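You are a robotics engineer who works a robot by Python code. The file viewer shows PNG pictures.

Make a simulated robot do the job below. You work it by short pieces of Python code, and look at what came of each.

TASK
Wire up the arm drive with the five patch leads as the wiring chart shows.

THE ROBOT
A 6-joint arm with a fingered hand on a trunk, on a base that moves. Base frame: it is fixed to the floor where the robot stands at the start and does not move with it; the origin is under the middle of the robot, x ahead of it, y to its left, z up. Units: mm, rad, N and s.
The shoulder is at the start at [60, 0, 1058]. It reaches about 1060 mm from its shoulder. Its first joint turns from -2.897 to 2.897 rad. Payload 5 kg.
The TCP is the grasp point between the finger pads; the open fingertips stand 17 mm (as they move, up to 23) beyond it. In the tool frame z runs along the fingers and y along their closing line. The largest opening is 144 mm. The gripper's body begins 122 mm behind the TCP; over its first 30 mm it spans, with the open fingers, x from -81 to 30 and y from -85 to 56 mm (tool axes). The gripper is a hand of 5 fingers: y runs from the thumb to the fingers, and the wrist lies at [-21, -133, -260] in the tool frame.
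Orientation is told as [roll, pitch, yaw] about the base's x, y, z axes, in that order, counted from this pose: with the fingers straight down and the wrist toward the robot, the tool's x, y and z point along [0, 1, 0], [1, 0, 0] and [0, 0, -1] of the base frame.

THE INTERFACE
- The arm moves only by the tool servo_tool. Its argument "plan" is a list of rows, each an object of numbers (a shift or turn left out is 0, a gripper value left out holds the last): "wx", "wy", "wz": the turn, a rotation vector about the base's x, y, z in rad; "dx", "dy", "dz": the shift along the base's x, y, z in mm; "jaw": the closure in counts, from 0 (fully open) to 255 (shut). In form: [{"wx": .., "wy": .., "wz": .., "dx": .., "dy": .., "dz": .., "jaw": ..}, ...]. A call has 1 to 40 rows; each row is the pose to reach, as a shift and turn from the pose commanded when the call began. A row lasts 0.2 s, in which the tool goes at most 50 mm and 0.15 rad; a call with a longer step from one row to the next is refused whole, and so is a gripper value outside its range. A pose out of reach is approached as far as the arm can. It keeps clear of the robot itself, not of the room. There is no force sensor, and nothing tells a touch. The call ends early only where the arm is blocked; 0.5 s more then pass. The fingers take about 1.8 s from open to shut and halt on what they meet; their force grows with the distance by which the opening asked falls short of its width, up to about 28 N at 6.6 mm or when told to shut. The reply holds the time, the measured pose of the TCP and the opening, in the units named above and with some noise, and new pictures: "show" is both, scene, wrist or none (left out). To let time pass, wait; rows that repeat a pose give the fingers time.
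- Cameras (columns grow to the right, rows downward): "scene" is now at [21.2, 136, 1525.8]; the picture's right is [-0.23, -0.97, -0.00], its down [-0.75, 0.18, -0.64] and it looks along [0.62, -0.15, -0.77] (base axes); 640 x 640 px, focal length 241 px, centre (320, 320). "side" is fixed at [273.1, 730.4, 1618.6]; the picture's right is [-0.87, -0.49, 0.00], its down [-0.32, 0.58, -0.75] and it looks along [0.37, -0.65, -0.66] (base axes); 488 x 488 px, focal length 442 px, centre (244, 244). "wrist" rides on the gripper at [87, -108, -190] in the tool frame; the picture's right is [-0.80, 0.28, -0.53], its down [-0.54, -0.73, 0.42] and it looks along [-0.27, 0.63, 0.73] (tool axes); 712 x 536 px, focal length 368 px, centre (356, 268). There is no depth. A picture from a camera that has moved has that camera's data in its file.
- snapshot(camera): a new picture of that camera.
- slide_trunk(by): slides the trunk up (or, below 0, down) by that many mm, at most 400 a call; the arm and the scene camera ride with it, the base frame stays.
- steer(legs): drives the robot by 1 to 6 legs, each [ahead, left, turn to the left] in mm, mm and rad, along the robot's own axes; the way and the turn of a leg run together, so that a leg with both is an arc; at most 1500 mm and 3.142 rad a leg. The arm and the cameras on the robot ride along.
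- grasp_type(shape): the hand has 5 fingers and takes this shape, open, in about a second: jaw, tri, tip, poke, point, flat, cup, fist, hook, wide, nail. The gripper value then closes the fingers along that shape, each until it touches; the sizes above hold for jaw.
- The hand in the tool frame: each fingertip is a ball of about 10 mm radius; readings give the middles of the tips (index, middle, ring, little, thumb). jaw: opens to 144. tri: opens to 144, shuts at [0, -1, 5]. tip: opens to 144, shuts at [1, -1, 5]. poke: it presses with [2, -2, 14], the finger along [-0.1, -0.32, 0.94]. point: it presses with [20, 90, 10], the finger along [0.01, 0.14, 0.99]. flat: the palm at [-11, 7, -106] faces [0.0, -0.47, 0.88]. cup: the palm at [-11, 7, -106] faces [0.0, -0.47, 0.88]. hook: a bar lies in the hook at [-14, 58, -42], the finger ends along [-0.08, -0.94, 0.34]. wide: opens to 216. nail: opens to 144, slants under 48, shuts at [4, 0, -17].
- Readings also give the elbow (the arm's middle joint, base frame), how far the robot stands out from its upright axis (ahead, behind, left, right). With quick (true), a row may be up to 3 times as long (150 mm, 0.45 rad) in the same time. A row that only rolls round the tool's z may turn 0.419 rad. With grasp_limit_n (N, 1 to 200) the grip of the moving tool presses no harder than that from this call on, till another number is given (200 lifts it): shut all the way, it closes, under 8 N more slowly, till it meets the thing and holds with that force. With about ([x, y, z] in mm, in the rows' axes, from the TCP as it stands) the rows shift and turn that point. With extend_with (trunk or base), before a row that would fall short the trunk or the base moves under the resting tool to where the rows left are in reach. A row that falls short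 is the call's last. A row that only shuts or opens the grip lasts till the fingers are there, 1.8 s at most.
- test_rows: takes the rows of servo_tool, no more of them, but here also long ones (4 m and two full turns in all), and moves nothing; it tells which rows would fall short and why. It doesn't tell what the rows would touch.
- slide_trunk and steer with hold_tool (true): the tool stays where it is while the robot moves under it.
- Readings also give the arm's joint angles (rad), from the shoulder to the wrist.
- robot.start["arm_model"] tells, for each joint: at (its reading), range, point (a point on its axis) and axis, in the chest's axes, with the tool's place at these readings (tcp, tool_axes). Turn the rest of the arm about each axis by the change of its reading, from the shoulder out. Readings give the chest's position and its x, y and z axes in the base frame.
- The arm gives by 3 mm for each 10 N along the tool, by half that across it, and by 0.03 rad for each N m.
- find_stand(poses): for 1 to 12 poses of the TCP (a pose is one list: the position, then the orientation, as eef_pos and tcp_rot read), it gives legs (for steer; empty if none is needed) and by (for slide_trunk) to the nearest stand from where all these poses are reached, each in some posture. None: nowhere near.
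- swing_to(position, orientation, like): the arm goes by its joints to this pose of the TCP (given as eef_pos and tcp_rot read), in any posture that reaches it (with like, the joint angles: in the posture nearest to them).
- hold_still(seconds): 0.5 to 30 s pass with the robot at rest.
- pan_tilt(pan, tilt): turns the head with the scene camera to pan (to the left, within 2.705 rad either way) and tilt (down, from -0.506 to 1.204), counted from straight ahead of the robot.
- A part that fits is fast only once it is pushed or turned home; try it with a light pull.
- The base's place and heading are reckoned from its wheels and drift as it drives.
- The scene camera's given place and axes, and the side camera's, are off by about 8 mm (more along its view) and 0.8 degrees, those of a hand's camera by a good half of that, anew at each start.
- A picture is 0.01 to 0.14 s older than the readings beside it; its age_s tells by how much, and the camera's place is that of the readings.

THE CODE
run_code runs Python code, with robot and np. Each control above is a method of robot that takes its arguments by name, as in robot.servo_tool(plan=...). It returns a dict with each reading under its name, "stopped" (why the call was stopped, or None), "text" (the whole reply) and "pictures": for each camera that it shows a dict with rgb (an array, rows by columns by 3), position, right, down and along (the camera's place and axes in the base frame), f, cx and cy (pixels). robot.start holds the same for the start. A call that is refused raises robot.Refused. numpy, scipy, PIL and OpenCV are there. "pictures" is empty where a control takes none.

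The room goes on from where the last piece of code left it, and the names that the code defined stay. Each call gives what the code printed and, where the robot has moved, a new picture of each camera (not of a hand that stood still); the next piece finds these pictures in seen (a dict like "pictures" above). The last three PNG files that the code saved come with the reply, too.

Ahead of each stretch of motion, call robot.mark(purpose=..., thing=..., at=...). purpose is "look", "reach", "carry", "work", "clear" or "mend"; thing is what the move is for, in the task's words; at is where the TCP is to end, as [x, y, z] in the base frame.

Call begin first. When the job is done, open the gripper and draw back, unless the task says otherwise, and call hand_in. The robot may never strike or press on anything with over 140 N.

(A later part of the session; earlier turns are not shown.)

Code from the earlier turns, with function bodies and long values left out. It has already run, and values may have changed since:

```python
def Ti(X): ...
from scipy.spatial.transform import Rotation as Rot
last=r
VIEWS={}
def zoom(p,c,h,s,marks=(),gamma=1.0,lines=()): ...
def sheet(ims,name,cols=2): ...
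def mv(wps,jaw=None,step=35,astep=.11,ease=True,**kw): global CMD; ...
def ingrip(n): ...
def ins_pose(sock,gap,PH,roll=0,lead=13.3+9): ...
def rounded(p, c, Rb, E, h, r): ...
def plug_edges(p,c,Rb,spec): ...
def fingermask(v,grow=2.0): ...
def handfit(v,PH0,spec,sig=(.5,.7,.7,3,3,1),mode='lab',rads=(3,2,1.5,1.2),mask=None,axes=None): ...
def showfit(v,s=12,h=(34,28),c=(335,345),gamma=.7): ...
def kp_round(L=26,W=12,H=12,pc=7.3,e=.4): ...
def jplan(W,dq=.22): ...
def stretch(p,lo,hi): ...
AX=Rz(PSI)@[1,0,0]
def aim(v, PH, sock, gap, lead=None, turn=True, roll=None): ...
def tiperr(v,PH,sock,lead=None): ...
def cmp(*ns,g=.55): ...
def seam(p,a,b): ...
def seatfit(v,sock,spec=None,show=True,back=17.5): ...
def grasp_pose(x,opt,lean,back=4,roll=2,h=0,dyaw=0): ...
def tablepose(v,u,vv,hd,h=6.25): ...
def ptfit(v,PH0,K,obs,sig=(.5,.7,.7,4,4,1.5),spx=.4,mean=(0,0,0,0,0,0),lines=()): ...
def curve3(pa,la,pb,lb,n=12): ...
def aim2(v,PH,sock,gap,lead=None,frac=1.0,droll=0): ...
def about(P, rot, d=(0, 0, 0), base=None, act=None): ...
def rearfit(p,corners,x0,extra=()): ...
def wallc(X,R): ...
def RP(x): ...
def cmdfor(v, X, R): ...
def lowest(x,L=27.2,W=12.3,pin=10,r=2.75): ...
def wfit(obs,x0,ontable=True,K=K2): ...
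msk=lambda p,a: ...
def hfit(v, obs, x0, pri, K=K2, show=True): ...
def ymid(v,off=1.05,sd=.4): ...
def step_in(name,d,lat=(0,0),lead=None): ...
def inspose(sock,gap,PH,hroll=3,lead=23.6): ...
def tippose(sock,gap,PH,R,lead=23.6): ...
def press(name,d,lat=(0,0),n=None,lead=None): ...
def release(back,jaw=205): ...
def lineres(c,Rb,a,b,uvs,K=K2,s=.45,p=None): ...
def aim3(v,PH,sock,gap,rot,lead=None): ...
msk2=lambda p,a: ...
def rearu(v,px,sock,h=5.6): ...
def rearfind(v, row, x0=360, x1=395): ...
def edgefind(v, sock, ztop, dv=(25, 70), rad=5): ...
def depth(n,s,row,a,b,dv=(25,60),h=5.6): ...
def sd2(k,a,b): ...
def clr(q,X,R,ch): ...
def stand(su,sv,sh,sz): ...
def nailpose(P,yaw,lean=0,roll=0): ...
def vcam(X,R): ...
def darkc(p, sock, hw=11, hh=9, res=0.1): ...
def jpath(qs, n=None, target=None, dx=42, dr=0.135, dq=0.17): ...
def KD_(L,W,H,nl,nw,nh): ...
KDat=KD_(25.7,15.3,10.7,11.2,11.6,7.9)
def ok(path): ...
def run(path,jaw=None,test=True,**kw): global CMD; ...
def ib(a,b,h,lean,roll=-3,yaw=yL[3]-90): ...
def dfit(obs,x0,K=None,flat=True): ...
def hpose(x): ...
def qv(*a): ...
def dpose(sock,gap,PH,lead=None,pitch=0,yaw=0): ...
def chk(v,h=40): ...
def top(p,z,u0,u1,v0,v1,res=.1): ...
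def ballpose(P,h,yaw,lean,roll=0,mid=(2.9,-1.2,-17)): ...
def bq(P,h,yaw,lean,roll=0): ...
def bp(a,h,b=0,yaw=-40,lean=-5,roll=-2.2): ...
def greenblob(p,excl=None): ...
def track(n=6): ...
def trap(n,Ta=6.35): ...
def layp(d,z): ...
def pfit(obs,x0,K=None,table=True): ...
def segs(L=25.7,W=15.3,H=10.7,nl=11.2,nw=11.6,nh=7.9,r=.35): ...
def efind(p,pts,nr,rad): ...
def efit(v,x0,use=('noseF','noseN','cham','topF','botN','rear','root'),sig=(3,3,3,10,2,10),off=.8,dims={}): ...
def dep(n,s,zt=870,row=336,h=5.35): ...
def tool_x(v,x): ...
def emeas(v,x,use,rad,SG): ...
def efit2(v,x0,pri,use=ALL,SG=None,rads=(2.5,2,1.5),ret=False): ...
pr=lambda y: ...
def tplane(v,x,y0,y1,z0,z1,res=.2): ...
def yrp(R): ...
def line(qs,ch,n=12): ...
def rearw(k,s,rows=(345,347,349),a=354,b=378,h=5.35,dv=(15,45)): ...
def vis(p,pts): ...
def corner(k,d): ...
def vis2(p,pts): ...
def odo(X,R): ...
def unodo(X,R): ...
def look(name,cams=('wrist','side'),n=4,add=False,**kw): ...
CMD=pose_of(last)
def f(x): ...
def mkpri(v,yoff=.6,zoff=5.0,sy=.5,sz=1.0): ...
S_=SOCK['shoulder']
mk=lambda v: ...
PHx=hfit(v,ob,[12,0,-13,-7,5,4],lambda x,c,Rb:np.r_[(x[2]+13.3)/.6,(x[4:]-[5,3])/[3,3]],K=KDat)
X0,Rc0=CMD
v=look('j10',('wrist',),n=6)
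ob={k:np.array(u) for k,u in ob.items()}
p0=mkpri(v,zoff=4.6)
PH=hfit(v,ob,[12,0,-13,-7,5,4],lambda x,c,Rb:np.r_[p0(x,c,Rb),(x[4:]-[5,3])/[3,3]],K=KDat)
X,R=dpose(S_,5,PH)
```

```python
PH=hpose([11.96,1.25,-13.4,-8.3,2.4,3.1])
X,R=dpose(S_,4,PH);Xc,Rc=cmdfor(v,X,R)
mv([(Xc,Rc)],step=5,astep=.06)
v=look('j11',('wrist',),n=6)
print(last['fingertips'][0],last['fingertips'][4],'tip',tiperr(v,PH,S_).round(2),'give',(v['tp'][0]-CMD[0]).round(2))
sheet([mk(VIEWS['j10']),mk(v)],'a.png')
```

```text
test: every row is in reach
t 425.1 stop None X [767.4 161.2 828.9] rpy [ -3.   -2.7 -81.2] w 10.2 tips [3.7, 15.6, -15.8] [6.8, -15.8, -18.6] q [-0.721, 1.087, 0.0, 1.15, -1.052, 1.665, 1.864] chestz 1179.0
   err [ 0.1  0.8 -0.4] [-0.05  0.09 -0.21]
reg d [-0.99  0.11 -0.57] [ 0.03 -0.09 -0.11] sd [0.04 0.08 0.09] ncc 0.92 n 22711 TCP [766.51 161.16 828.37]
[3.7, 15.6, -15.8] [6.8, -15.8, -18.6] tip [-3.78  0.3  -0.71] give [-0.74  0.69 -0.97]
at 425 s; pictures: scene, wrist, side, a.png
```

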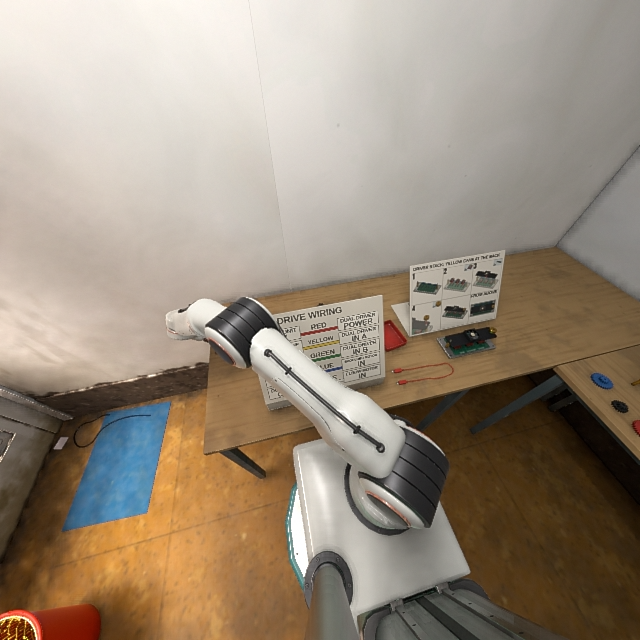

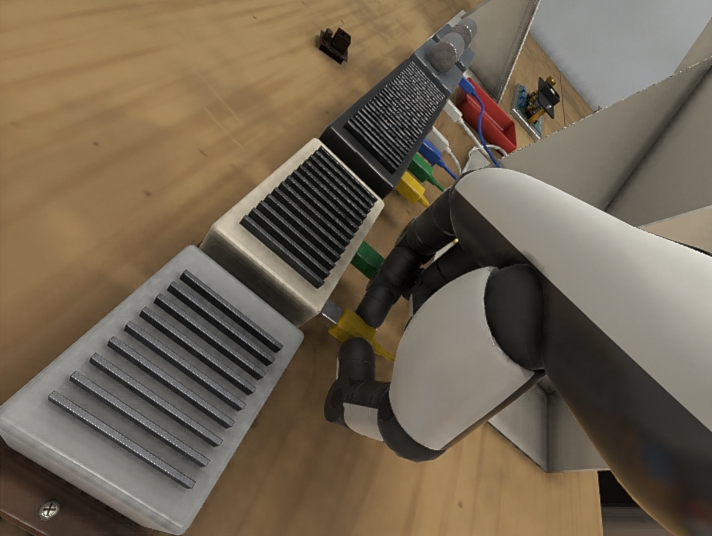

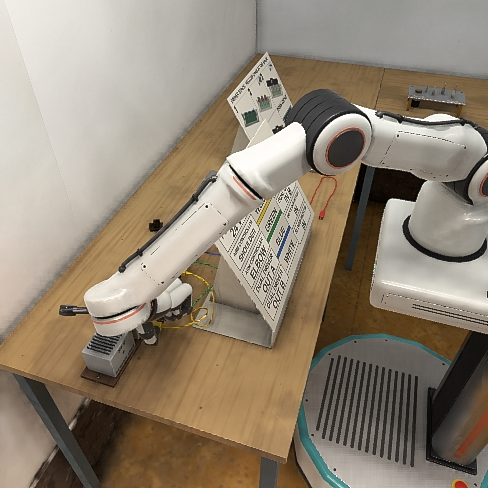

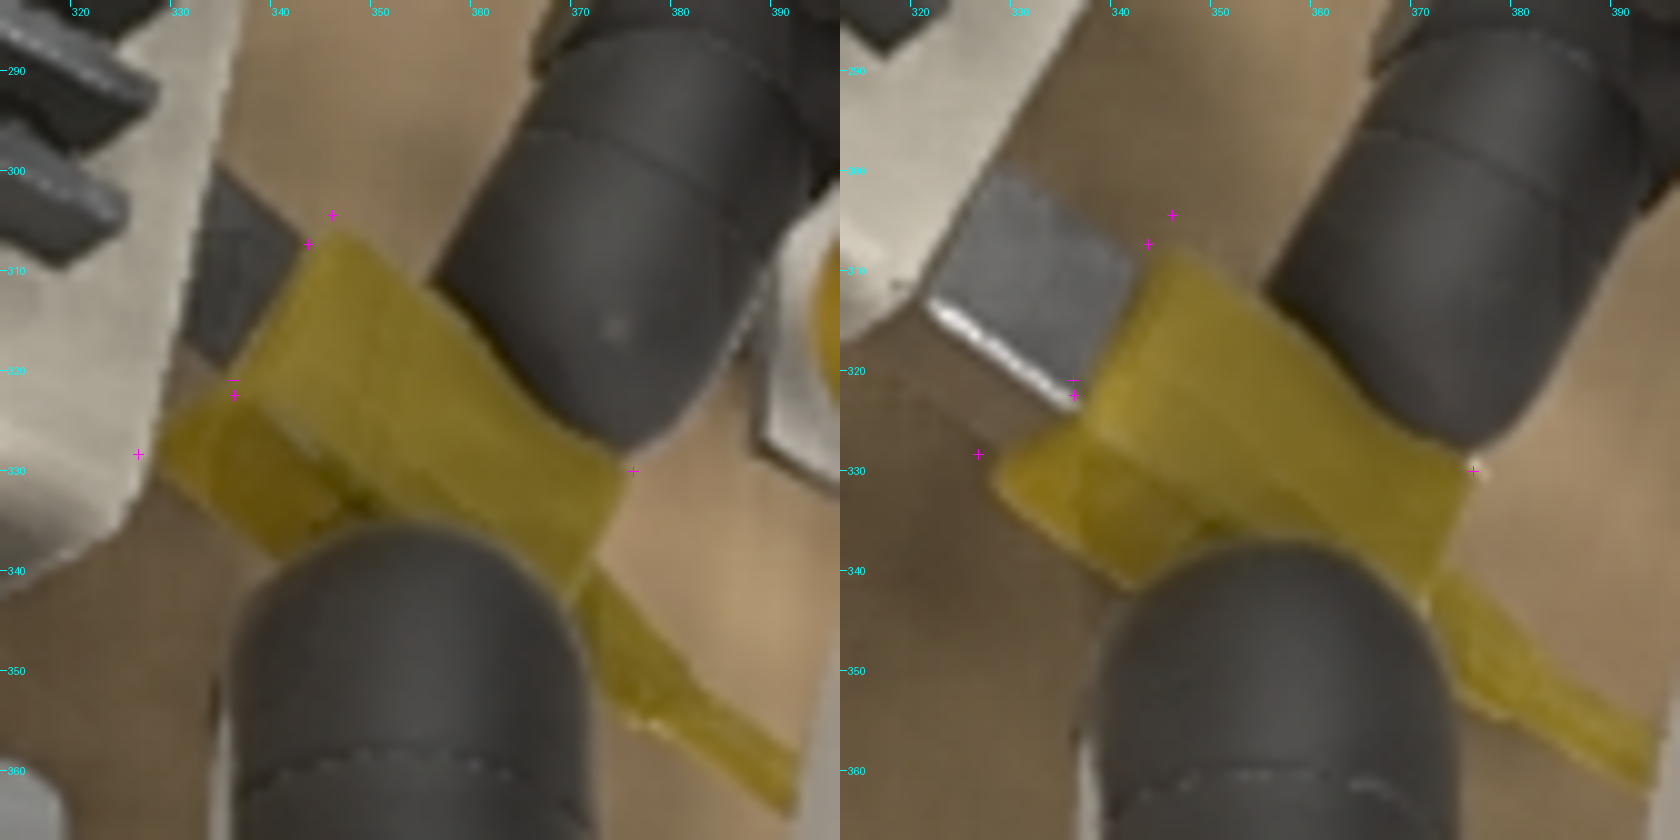

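```python
ob={'TFF':(346.5,307),'TFN':(337.7,326),'TRF':(376.5,330),'BFN':(327.7,331.2),'NRF':(342.7,309),'NRN':(336.7,324),'NFF':(329.3,299),'NFN':(321.7,313.7)}
ob={k:np.array(u) for k,u in ob.items()}
PH=hfit(v,ob,[12,0,-13,-7,5,4],mkpri(v,zoff=4.4),K=KDat)
print('tip',tiperr(v,PH,S_).round(2),'plug ang',Rot.from_matrix(v['tp'][1]@PH[1]).as_euler('ZYX',degrees=True).round(1))
X,R=dpose(S_,2.2,PH,yaw=1.5);Xc,Rc=cmdfor(v,X,R);print(Xc-CMD[0],np.degrees(Rot.from_matrix(Rc@CMD[1].T).as_rotvec()).round(1))
```

```text
x [ 11.18   0.89 -12.98  -3.82   3.14   1.84] sd [0.3 0.4 0.6 0.6 1.  1.3] res [-1.7 -1.2 -1.3 -0.   0.3 -0.3 -0.4  0.5  1.6  1.1  0.4  0.6  0.1 -0.2
  1.1 -0.5 -0.   0.1] 
 axis-mid [0.02 0.59 4.55] tip [ 37.14   2.62 -14.4 ]
tip [-4.71  2.58 -0.87] plug ang [ 4.9 -0.5 -1. ]
[ 2.26 -0.51  1.19] [ 1.   0.5 -2.8]
at 425 s; pictures: none, as the robot has not moved
```

```python
robot.mark(purpose='work',thing='yellow lead plug into CONTROLLER SHOULDER',at=list(map(float,Ti(CMD[0]+AX*18))))
Xc=Xc+[0,-0.2,-0.2]
run((CMD,[(Xc-AX*1,Rc)]+[(Xc+AX*d,Rc) for d in (0.3,1.7,3.2,4.8,6.4)]))
v=look('j12',('wrist',),n=6)
print(last['fingertips'][0],last['fingertips'][4],'tip',tiperr(v,PH,S_).round(2),'give',(v['tp'][0]-CMD[0]).round(2))
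rearw('j11','shoulder',(333,335,337),362,384,dv=(-60,-25));rearw('j12','shoulder',(333,335,337),362,384,dv=(-60,-25))
sheet([mk(VIEWS['j11']),mk(v)],'a.png')
```

```text
test: every row is in reach
t 426.5 stop None X [774.3 159.8 830.2] rpy [ -3.3  -1.7 -83.8] w 11.7 tips [5.0, 14.6, -16.5] [3.2, -15.9, -18.3] q [-0.702, 1.108, 0.0, 1.096, -1.04, 1.705, 1.843] chestz 1179.0
   err [-1.6 -0.  -0.1] [-0.1  -0.04  0.04]
reg d [-0.86  0.56 -0.76] [-0.05 -0.05  0.04] sd [0.04 0.08 0.08] ncc 0.92 n 23249 TCP [773.78 160.5  830.14]
[5.0, 14.6, -16.5] [3.2, -15.9, -18.3] tip [2.77 0.08 0.63] give [-2.14  0.67 -0.19]
j11 rear [42.72, 42.87, 42.87] TCP [-42.64  -1.14 -13.53] give [-0.74  0.69 -0.97] edge (0.03, 0.1)
j12 rear [37.11, 37.09, 37.33] TCP [-35.37  -1.8  -11.76] give [-2.14  0.67 -0.19] edge (0.28, 0.16)
at 426 s; pictures: scene, wrist, side, a.png
```

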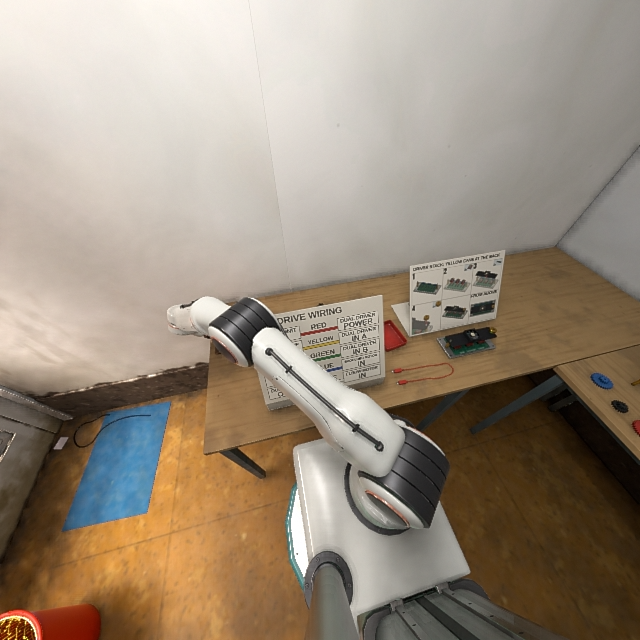

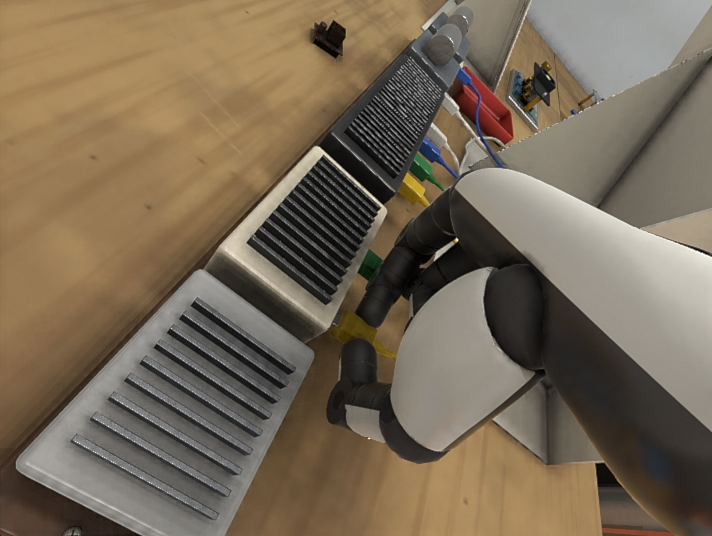

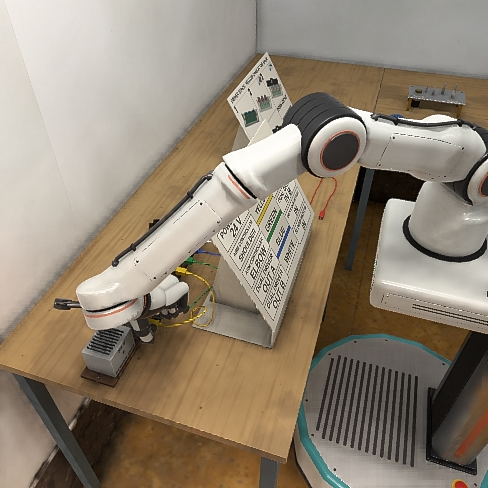

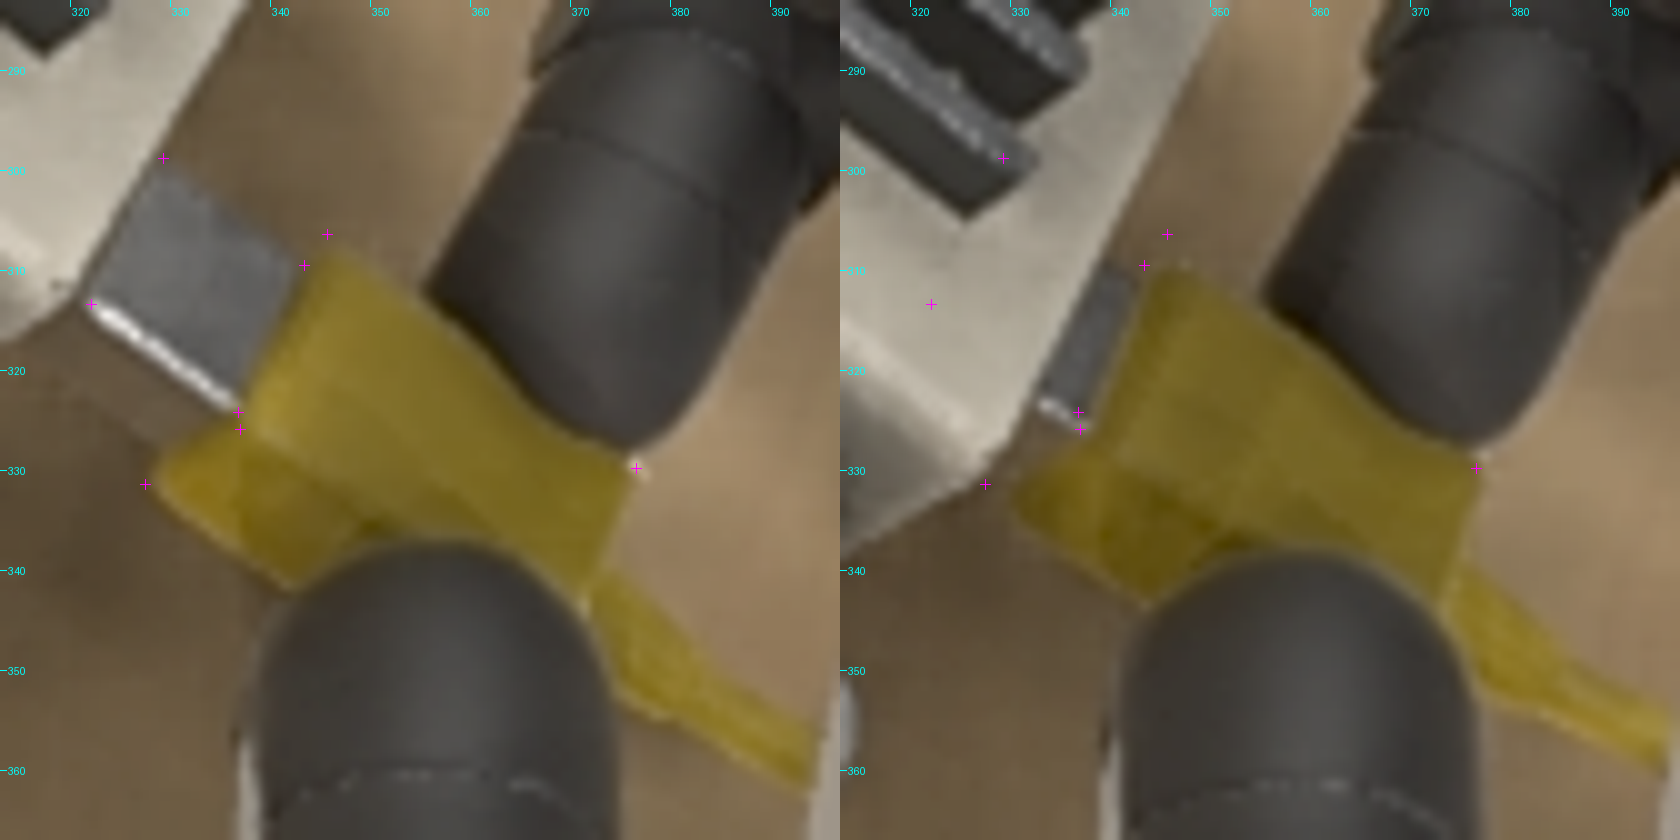

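```python
ob={'TFF':(346.5,309),'TFN':(340.0,329),'TRF':(377.6,329),'BFN':(329.8,333),'NRF':(343.3,311),'NRN':(338.2,326.2)}
ob={k:np.array(u) for k,u in ob.items()}
p0=mkpri(v,zoff=4.4)
PH=hfit(v,ob,[12,0,-13,0,4,2],lambda x,c,Rb:np.r_[p0(x,c,Rb),(x[4:]-[3.5,2])/[2,2]],K=KDat)
print('tip',tiperr(v,PH,S_).round(2),'plug ang',Rot.from_matrix(v['tp'][1]@PH[1]).as_euler('ZYX',degrees=True).round(1))
sheet([top(v['wrist'],847.35,765,815,95,190,res=.08)],'a.png',1)
```

```text
x [ 10.42   0.39 -13.75   0.38   4.41   2.24] sd [0.3 0.4 0.6 0.7 1.  1.1] res [-0.5 -2.5 -1.6 -1.  -0.   0.4 -1.3  2.1  1.8  0.2  1.4  1.1  1.  -0.3
  0.5  0.1] 
 axis-mid [0.02 1.08 4.13] tip [ 36.39   0.22 -15.75]
tip [1.84 2.46 1.95] plug ang [ 6.6 -1.2  0.5]
at 426 s; pictures: a.png
```

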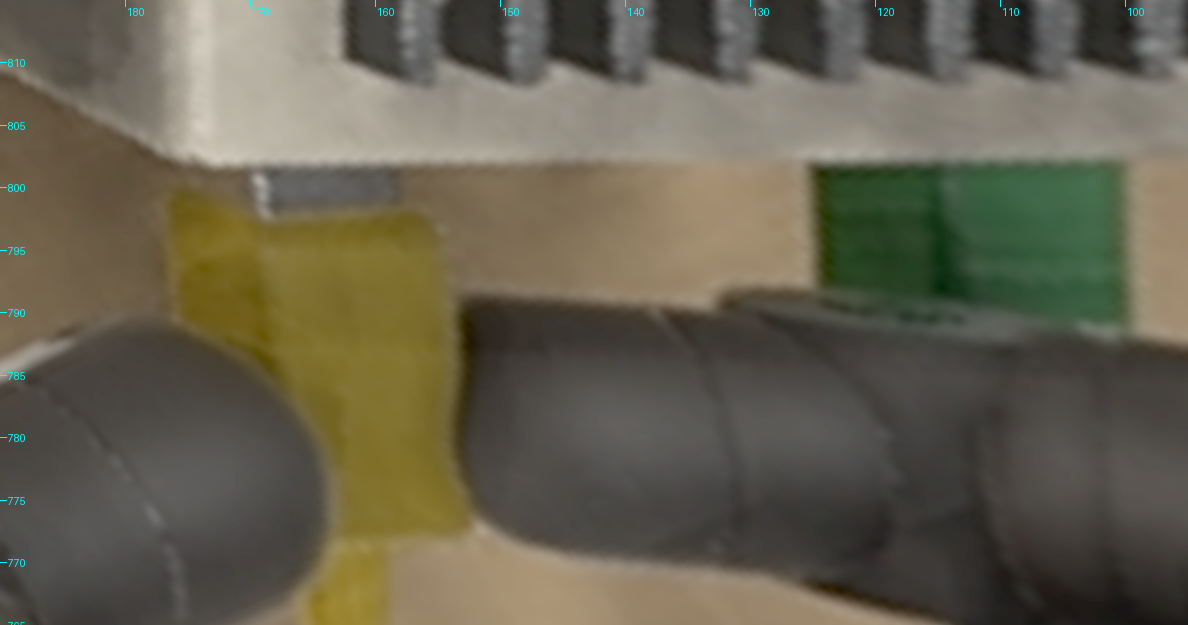

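```python
P=v['tp'][0]+v['tp'][1]@[4.1,-0.6,-14]
Xn,Rn=about(P,(0,0,-5.5),(0,0.7,-1.0),act=v['tp'][0])
Xm,Rm=about(P,(0,0,-2.8),(-0.6,0.3,-0.6),act=v['tp'][0])
run((CMD,[(Xm,Rm),(Xn,Rn),(Xn+AX*1.4,Rn),(Xn+AX*2.8,Rn)]))
v=look('j13',('wrist',),n=6)
print(last['fingertips'][0],last['fingertips'][4],'tip',tiperr(v,PH,S_).round(2),'give',(v['tp'][0]-CMD[0]).round(2))
rearw('j13','shoulder',(332,334,336),362,386,dv=(-60,-25))
sheet([top(v['wrist'],847.35,765,815,125,190,res=.08),mk(v)],'a.png')
```

```text
test: every row is in reach
t 427.5 stop None X [776.3 160.4 829.5] rpy [ -3.   -1.7 -89.8] w 12.1 tips [5.0, 14.6, -16.5] [3.3, -17.1, -17.8] q [-0.689, 1.157, 0.0, 1.007, -1.035, 1.798, 1.85] chestz 1179.0
   err [-2.3 -0.6  0.2] [-0.04 -0.26 -0.47]
reg d [-0.42  1.25 -0.95] [-0.03  0.01  0.02] sd [0.05 0.08 0.09] ncc 0.89 n 21637 TCP [776.52 161.67 828.48]
[5.0, 14.6, -16.5] [3.3, -17.1, -17.8] tip [ 4.79 -0.3   0.4 ] give [-2.06  0.65 -0.85]
j13 rear [34.07, 34.16, 34.28] TCP [-32.63  -0.63 -13.42] give [-2.06  0.65 -0.85] edge (0.47, 0.22)
at 428 s; pictures: scene, wrist, side, a.png
```

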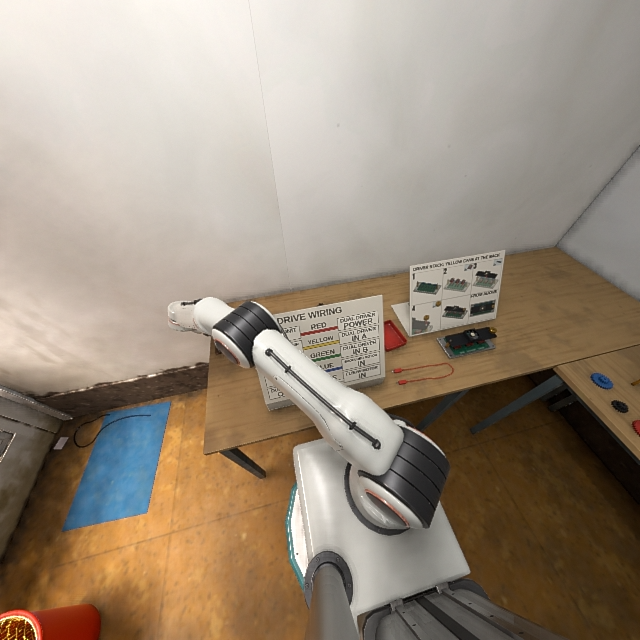

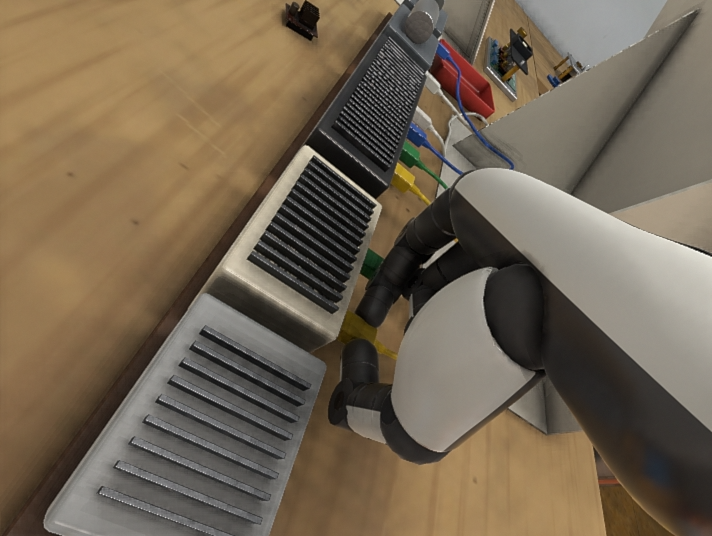

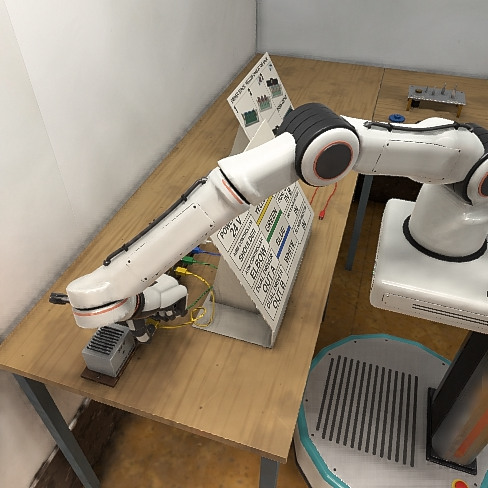

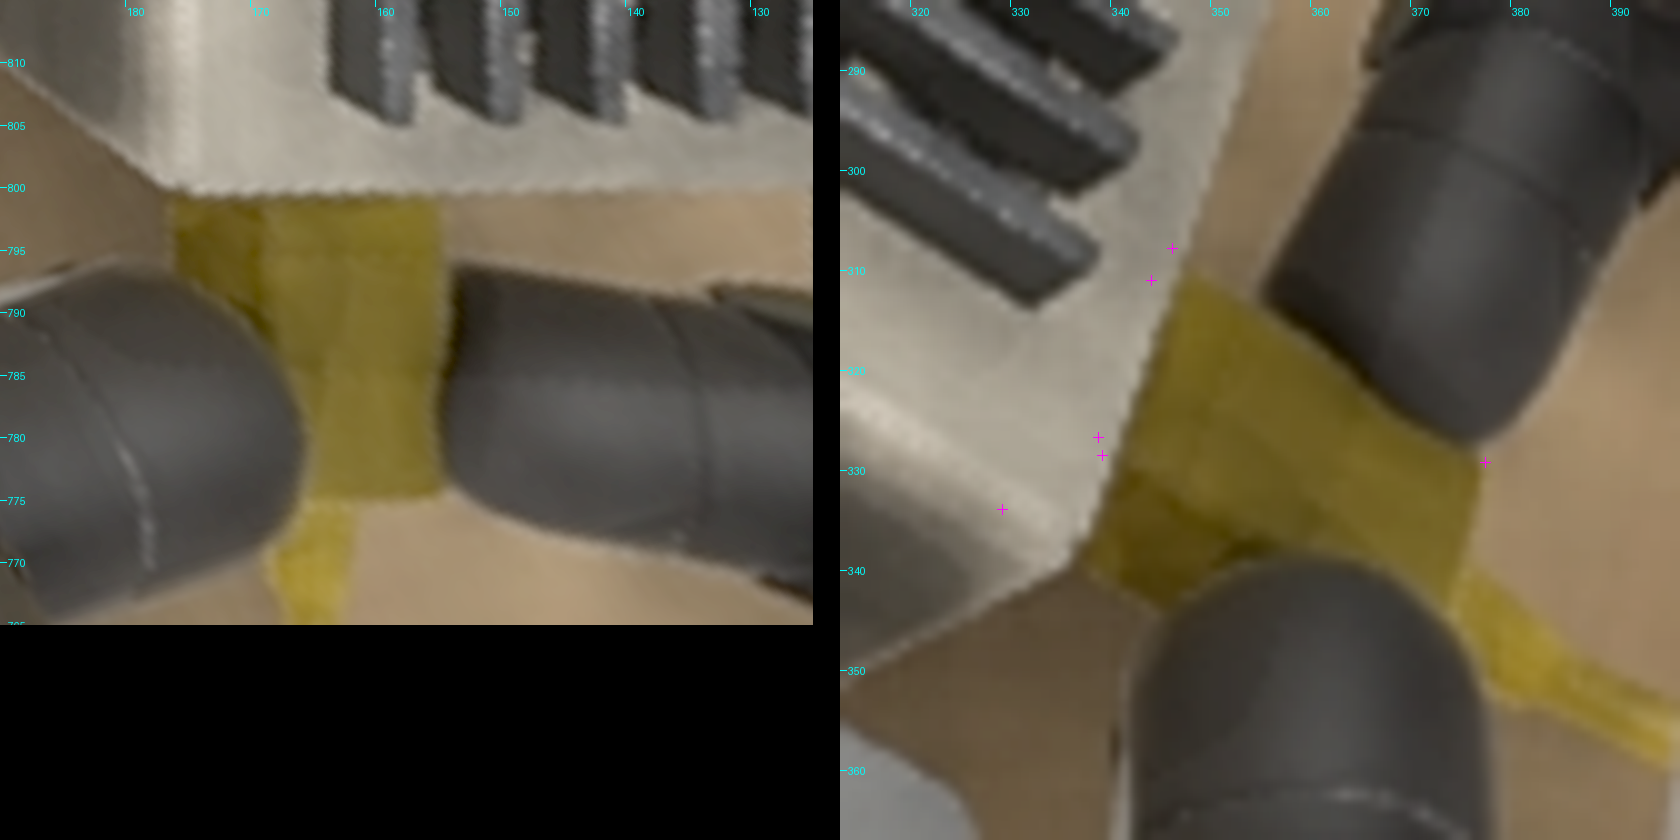

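```python
X0,Rc0=CMD
run((CMD,[(X0+AX*d,Rc0) for d in (1.2,2.8,4.4,6,7.6)]),jaw=255,grasp_limit_n=200)
v=look('j14',('wrist',),n=6)
print(last['fingertips'][0],last['fingertips'][4],'tip',tiperr(v,PH,S_).round(2))
rearw('j14','shoulder',(333,335,337),362,388,dv=(-60,-25))
sheet([top(v['wrist'],847.35,765,815,95,190,res=.1),mk(v)],'a.png')
```

```text
test: every row is in reach
t 428.8 stop None X [781.6 161.  829.4] rpy [ -3.   -1.7 -90. ] w 10.2 tips [5.0, 14.5, -16.2] [3.4, -16.1, -17.4] q [-0.684, 1.171, 0.0, 0.979, -1.044, 1.815, 1.834] chestz 1177.5
   err [-4.6 -0.1  0.1] [-0.1  -0.26 -0.64]
reg d [-0.99 -0.   -0.15] [ 0.01 -0.01  0.01] sd [0.05 0.09 0.1 ] ncc 0.9 n 22254 TCP [781.06 161.64 829.06]
[5.0, 14.5, -16.2] [3.4, -16.1, -17.4] tip [ 9.32 -0.43  1.01]
j14 rear [29.98, 30.12, 30.1] TCP [-28.09  -0.66 -12.84] give [-5.13  0.55 -0.26] edge (0.43, 0.28)
at 429 s; pictures: scene, wrist, side, a.png
```

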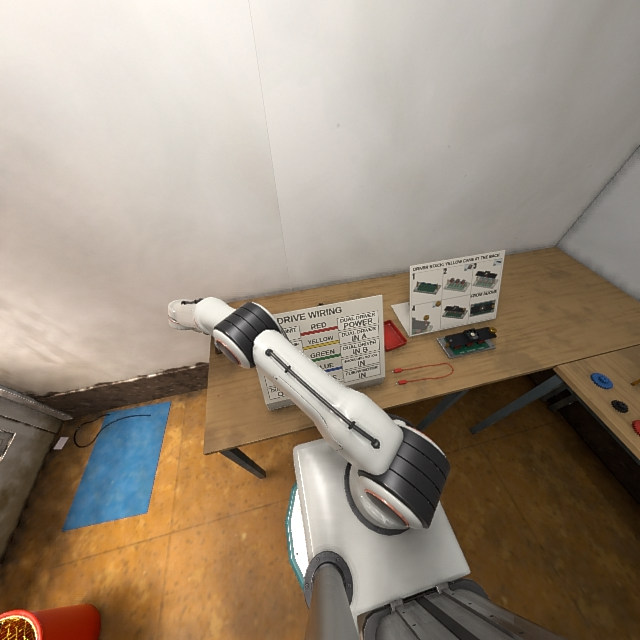

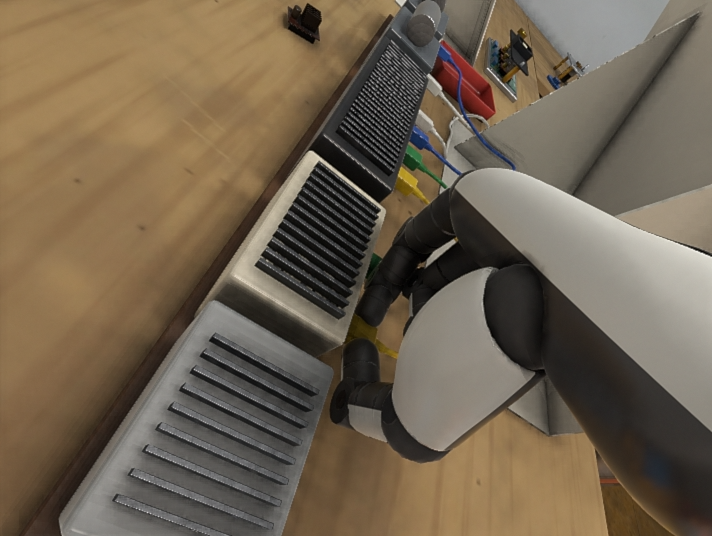

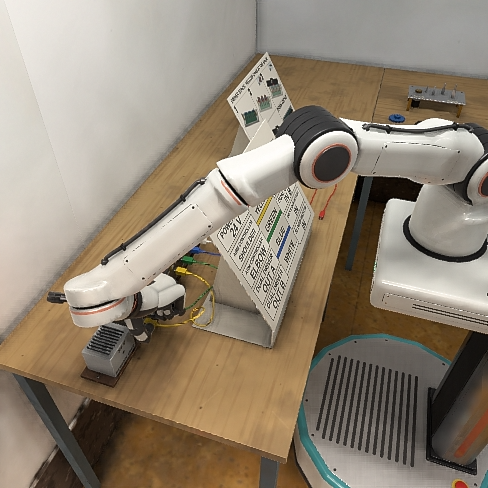

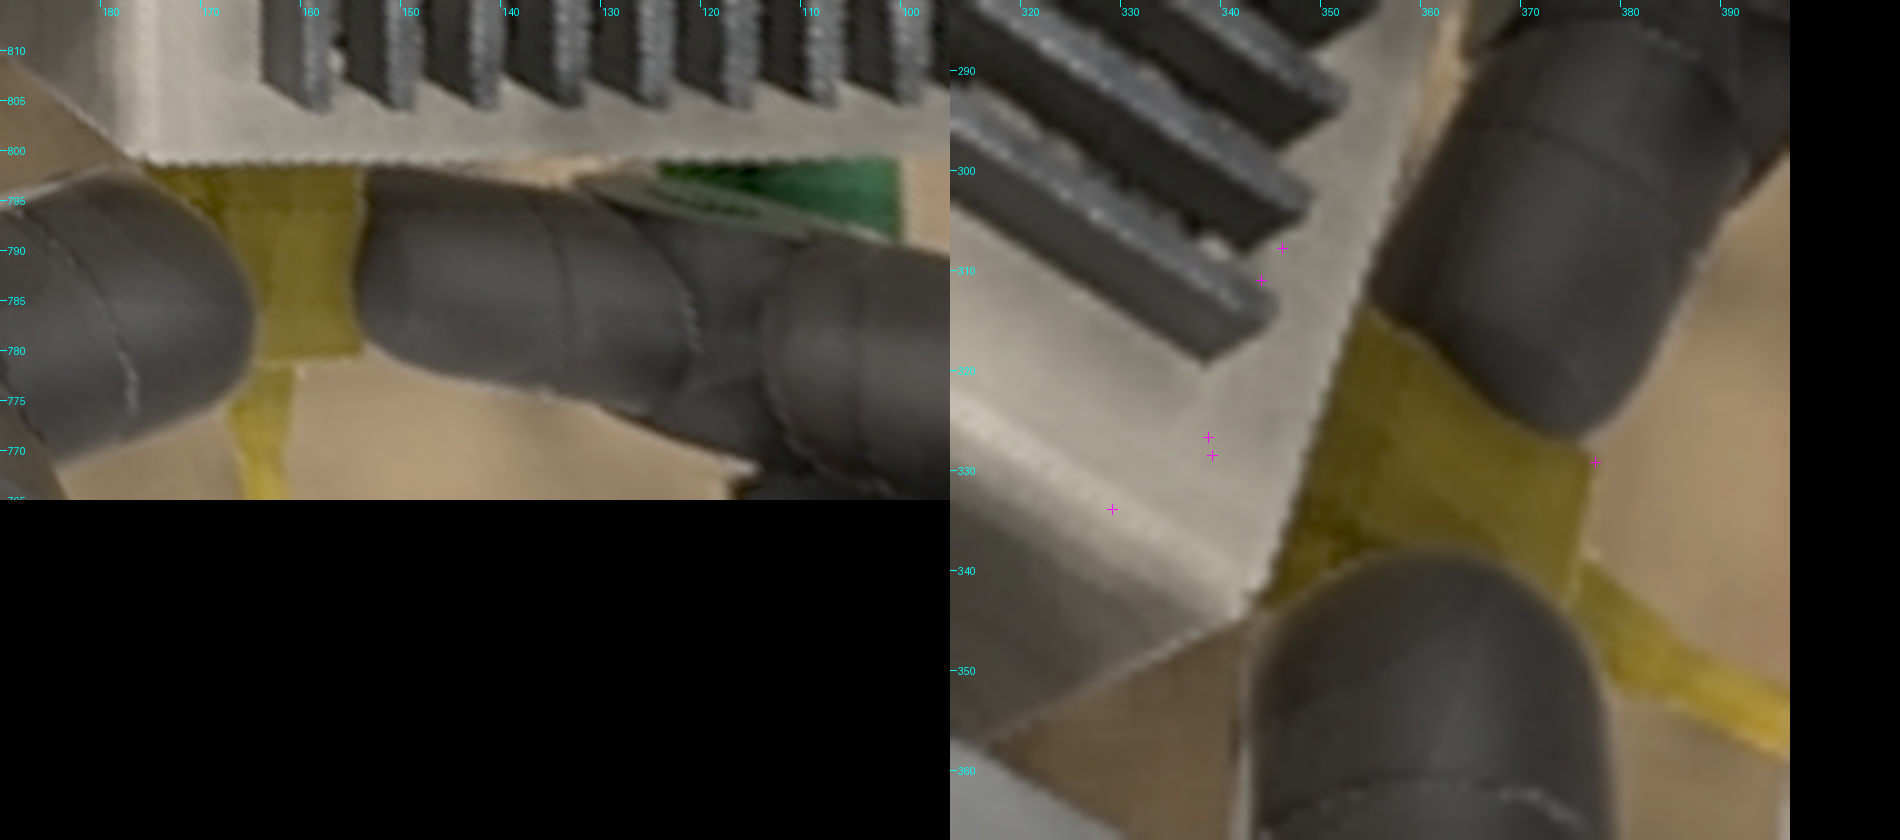

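```python
v=press('j15',2.0,(0.4,-0.2))
print(last['fingertips'][0],last['fingertips'][4])
rearw('j15','shoulder',(333,335,337),362,388,dv=(-60,-25))
sheet([top(v['wrist'],847.35,765,815,95,190,res=.1),mk(v)],'a.png')
```

```text
t 429.6 stop None X [783.  163.  829.7] rpy [ -2.9  -1.8 -90. ] w 10.1 tips [5.0, 14.5, -16.2] [3.4, -16.1, -17.4] q [-0.684, 1.178, 0.0, 0.967, -1.047, 1.824, 1.829] chestz 1177.5
   err [-5.2  1.5  0.6] [-0.16 -0.43 -0.7 ]
reg d [-0.96 -0.03 -0.61] [-0.04 -0.03 -0.02] sd [0.05 0.09 0.1 ] ncc 0.9 n 22361 TCP [782.09 161.79 828.66]
>> j15 tip [10.33 -0.36  0.65] give [-6.09  0.28 -0.47] [-0.17 -0.4  -0.78]
[5.0, 14.5, -16.2] [3.4, -16.1, -17.4]
j15 rear [29.2, 29.39, 29.32] TCP [-27.06  -0.51 -13.24] give [-6.09  0.28 -0.47] edge (0.35, 0.34)
at 430 s; pictures: scene, wrist, side, a.png
```

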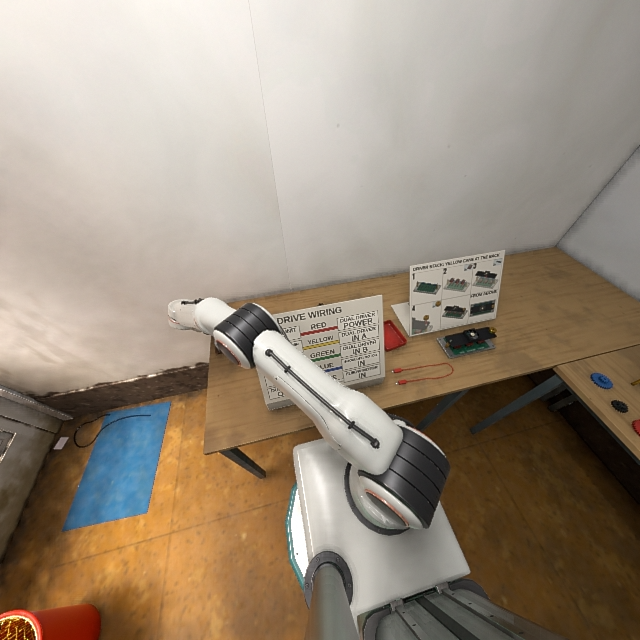

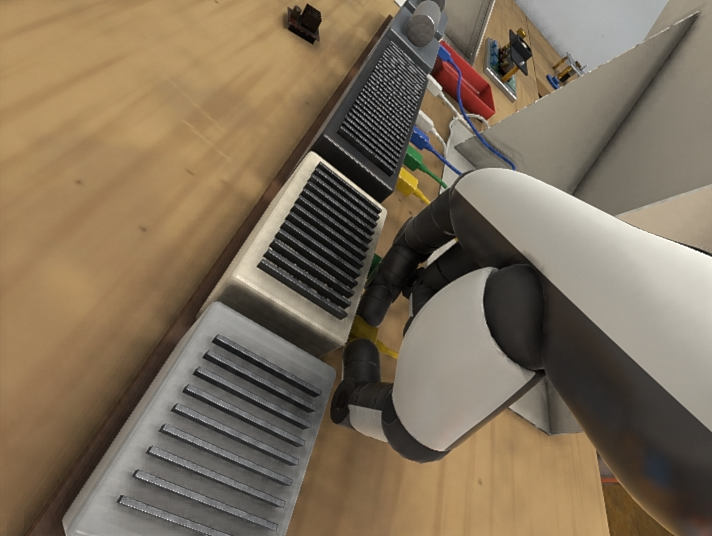

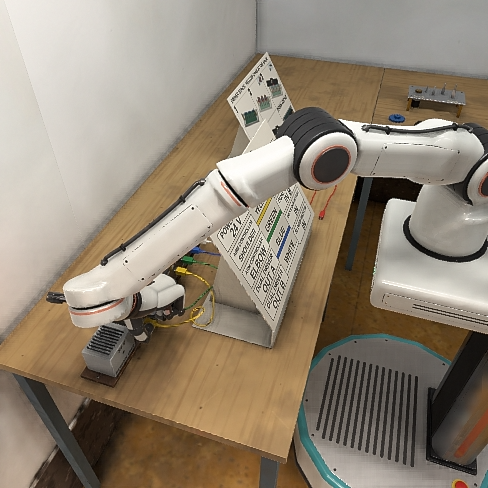

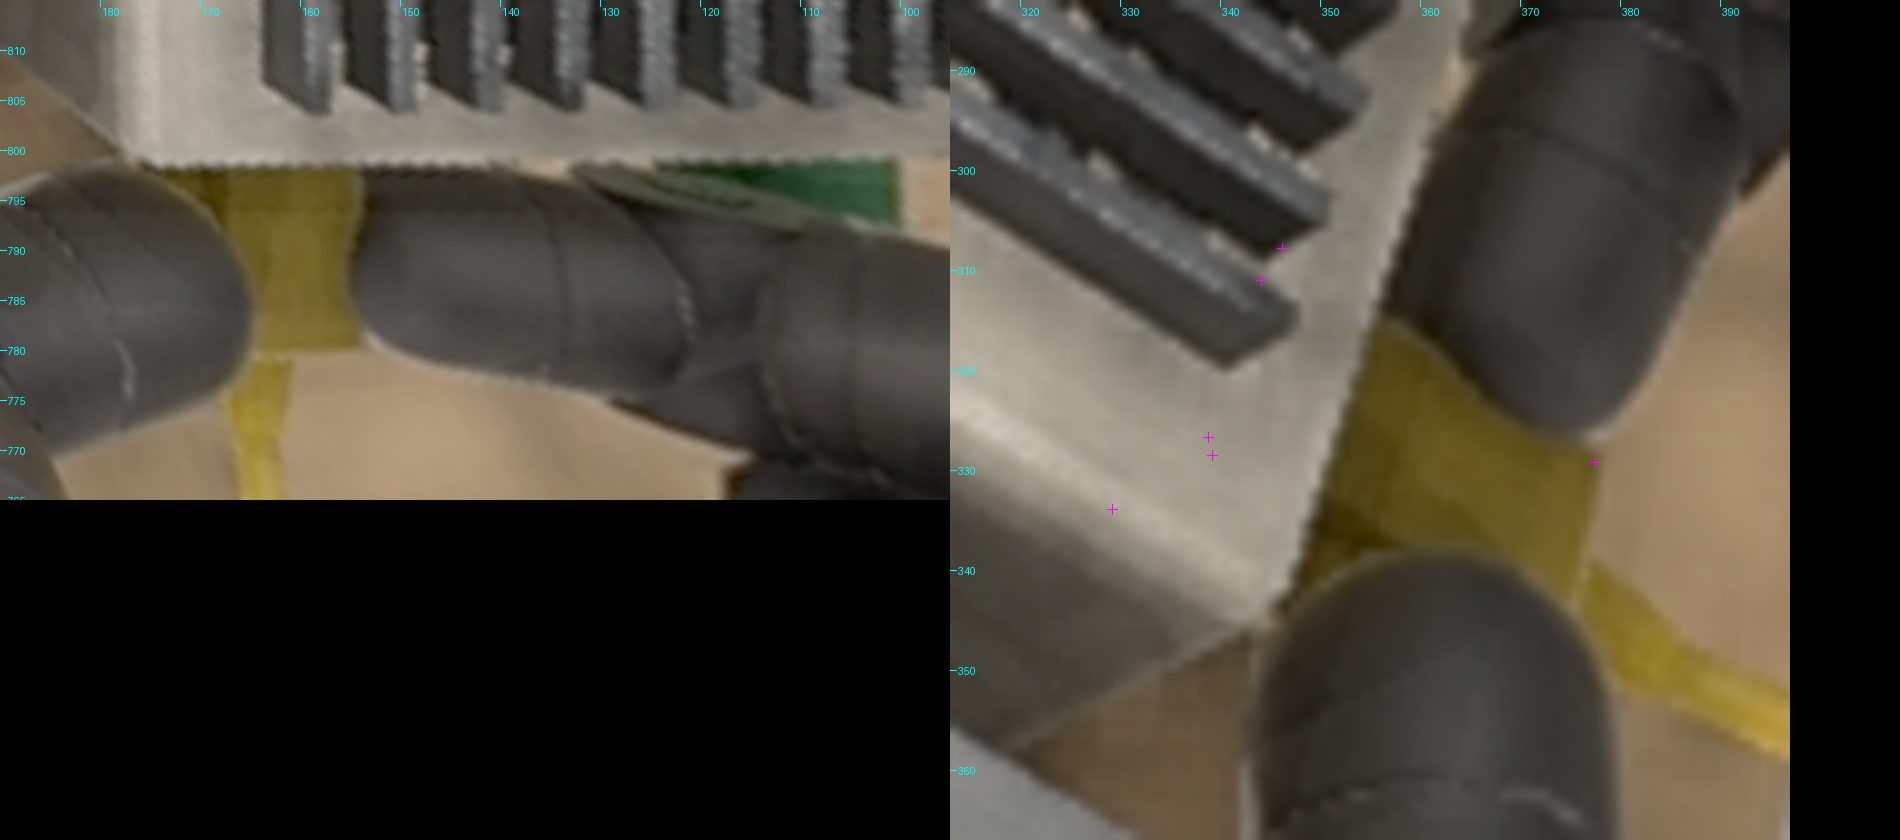

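```python
X0,Rc0=CMD
run((CMD,[(X0+AX*d,Rc0) for d in (1.2,1.2,-1,-3.5,-5.5,-6.7)]))
v=look('j16',('wrist',),n=6)
print(last['fingertips'][0],last['fingertips'][4])
rearw('j16','shoulder',(333,335,337),362,388,dv=(-60,-25))
sheet([top(v['wrist'],847.35,765,815,95,190,res=.1),mk(v)],'a.png')
```

```text
test: every row is in reach
t 431.0 stop None X [782.6 163.  830.1] rpy [ -3.1  -1.7 -89.6] w 10.1 tips [5.0, 14.5, -16.2] [4.3, -15.8, -17.8] q [-0.686, 1.171, 0.0, 0.977, -1.045, 1.817, 1.827] chestz 1177.6
   err [1.1 1.5 1. ] [-0.1 -0.2 -0.3]
reg d [-0.63 -0.51 -0.44] [-0.01 -0.04 -0.08] sd [0.05 0.09 0.09] ncc 0.9 n 22345 TCP [781.92 161.81 829.2 ]
[5.0, 14.5, -16.2] [4.3, -15.8, -17.8]
j16 rear [28.96, 29.01, 29.1] TCP [-27.23  -0.49 -12.7 ] give [0.43 0.37 0.08] edge (0.39, 0.43)
at 431 s; pictures: scene, wrist, side, a.png
```

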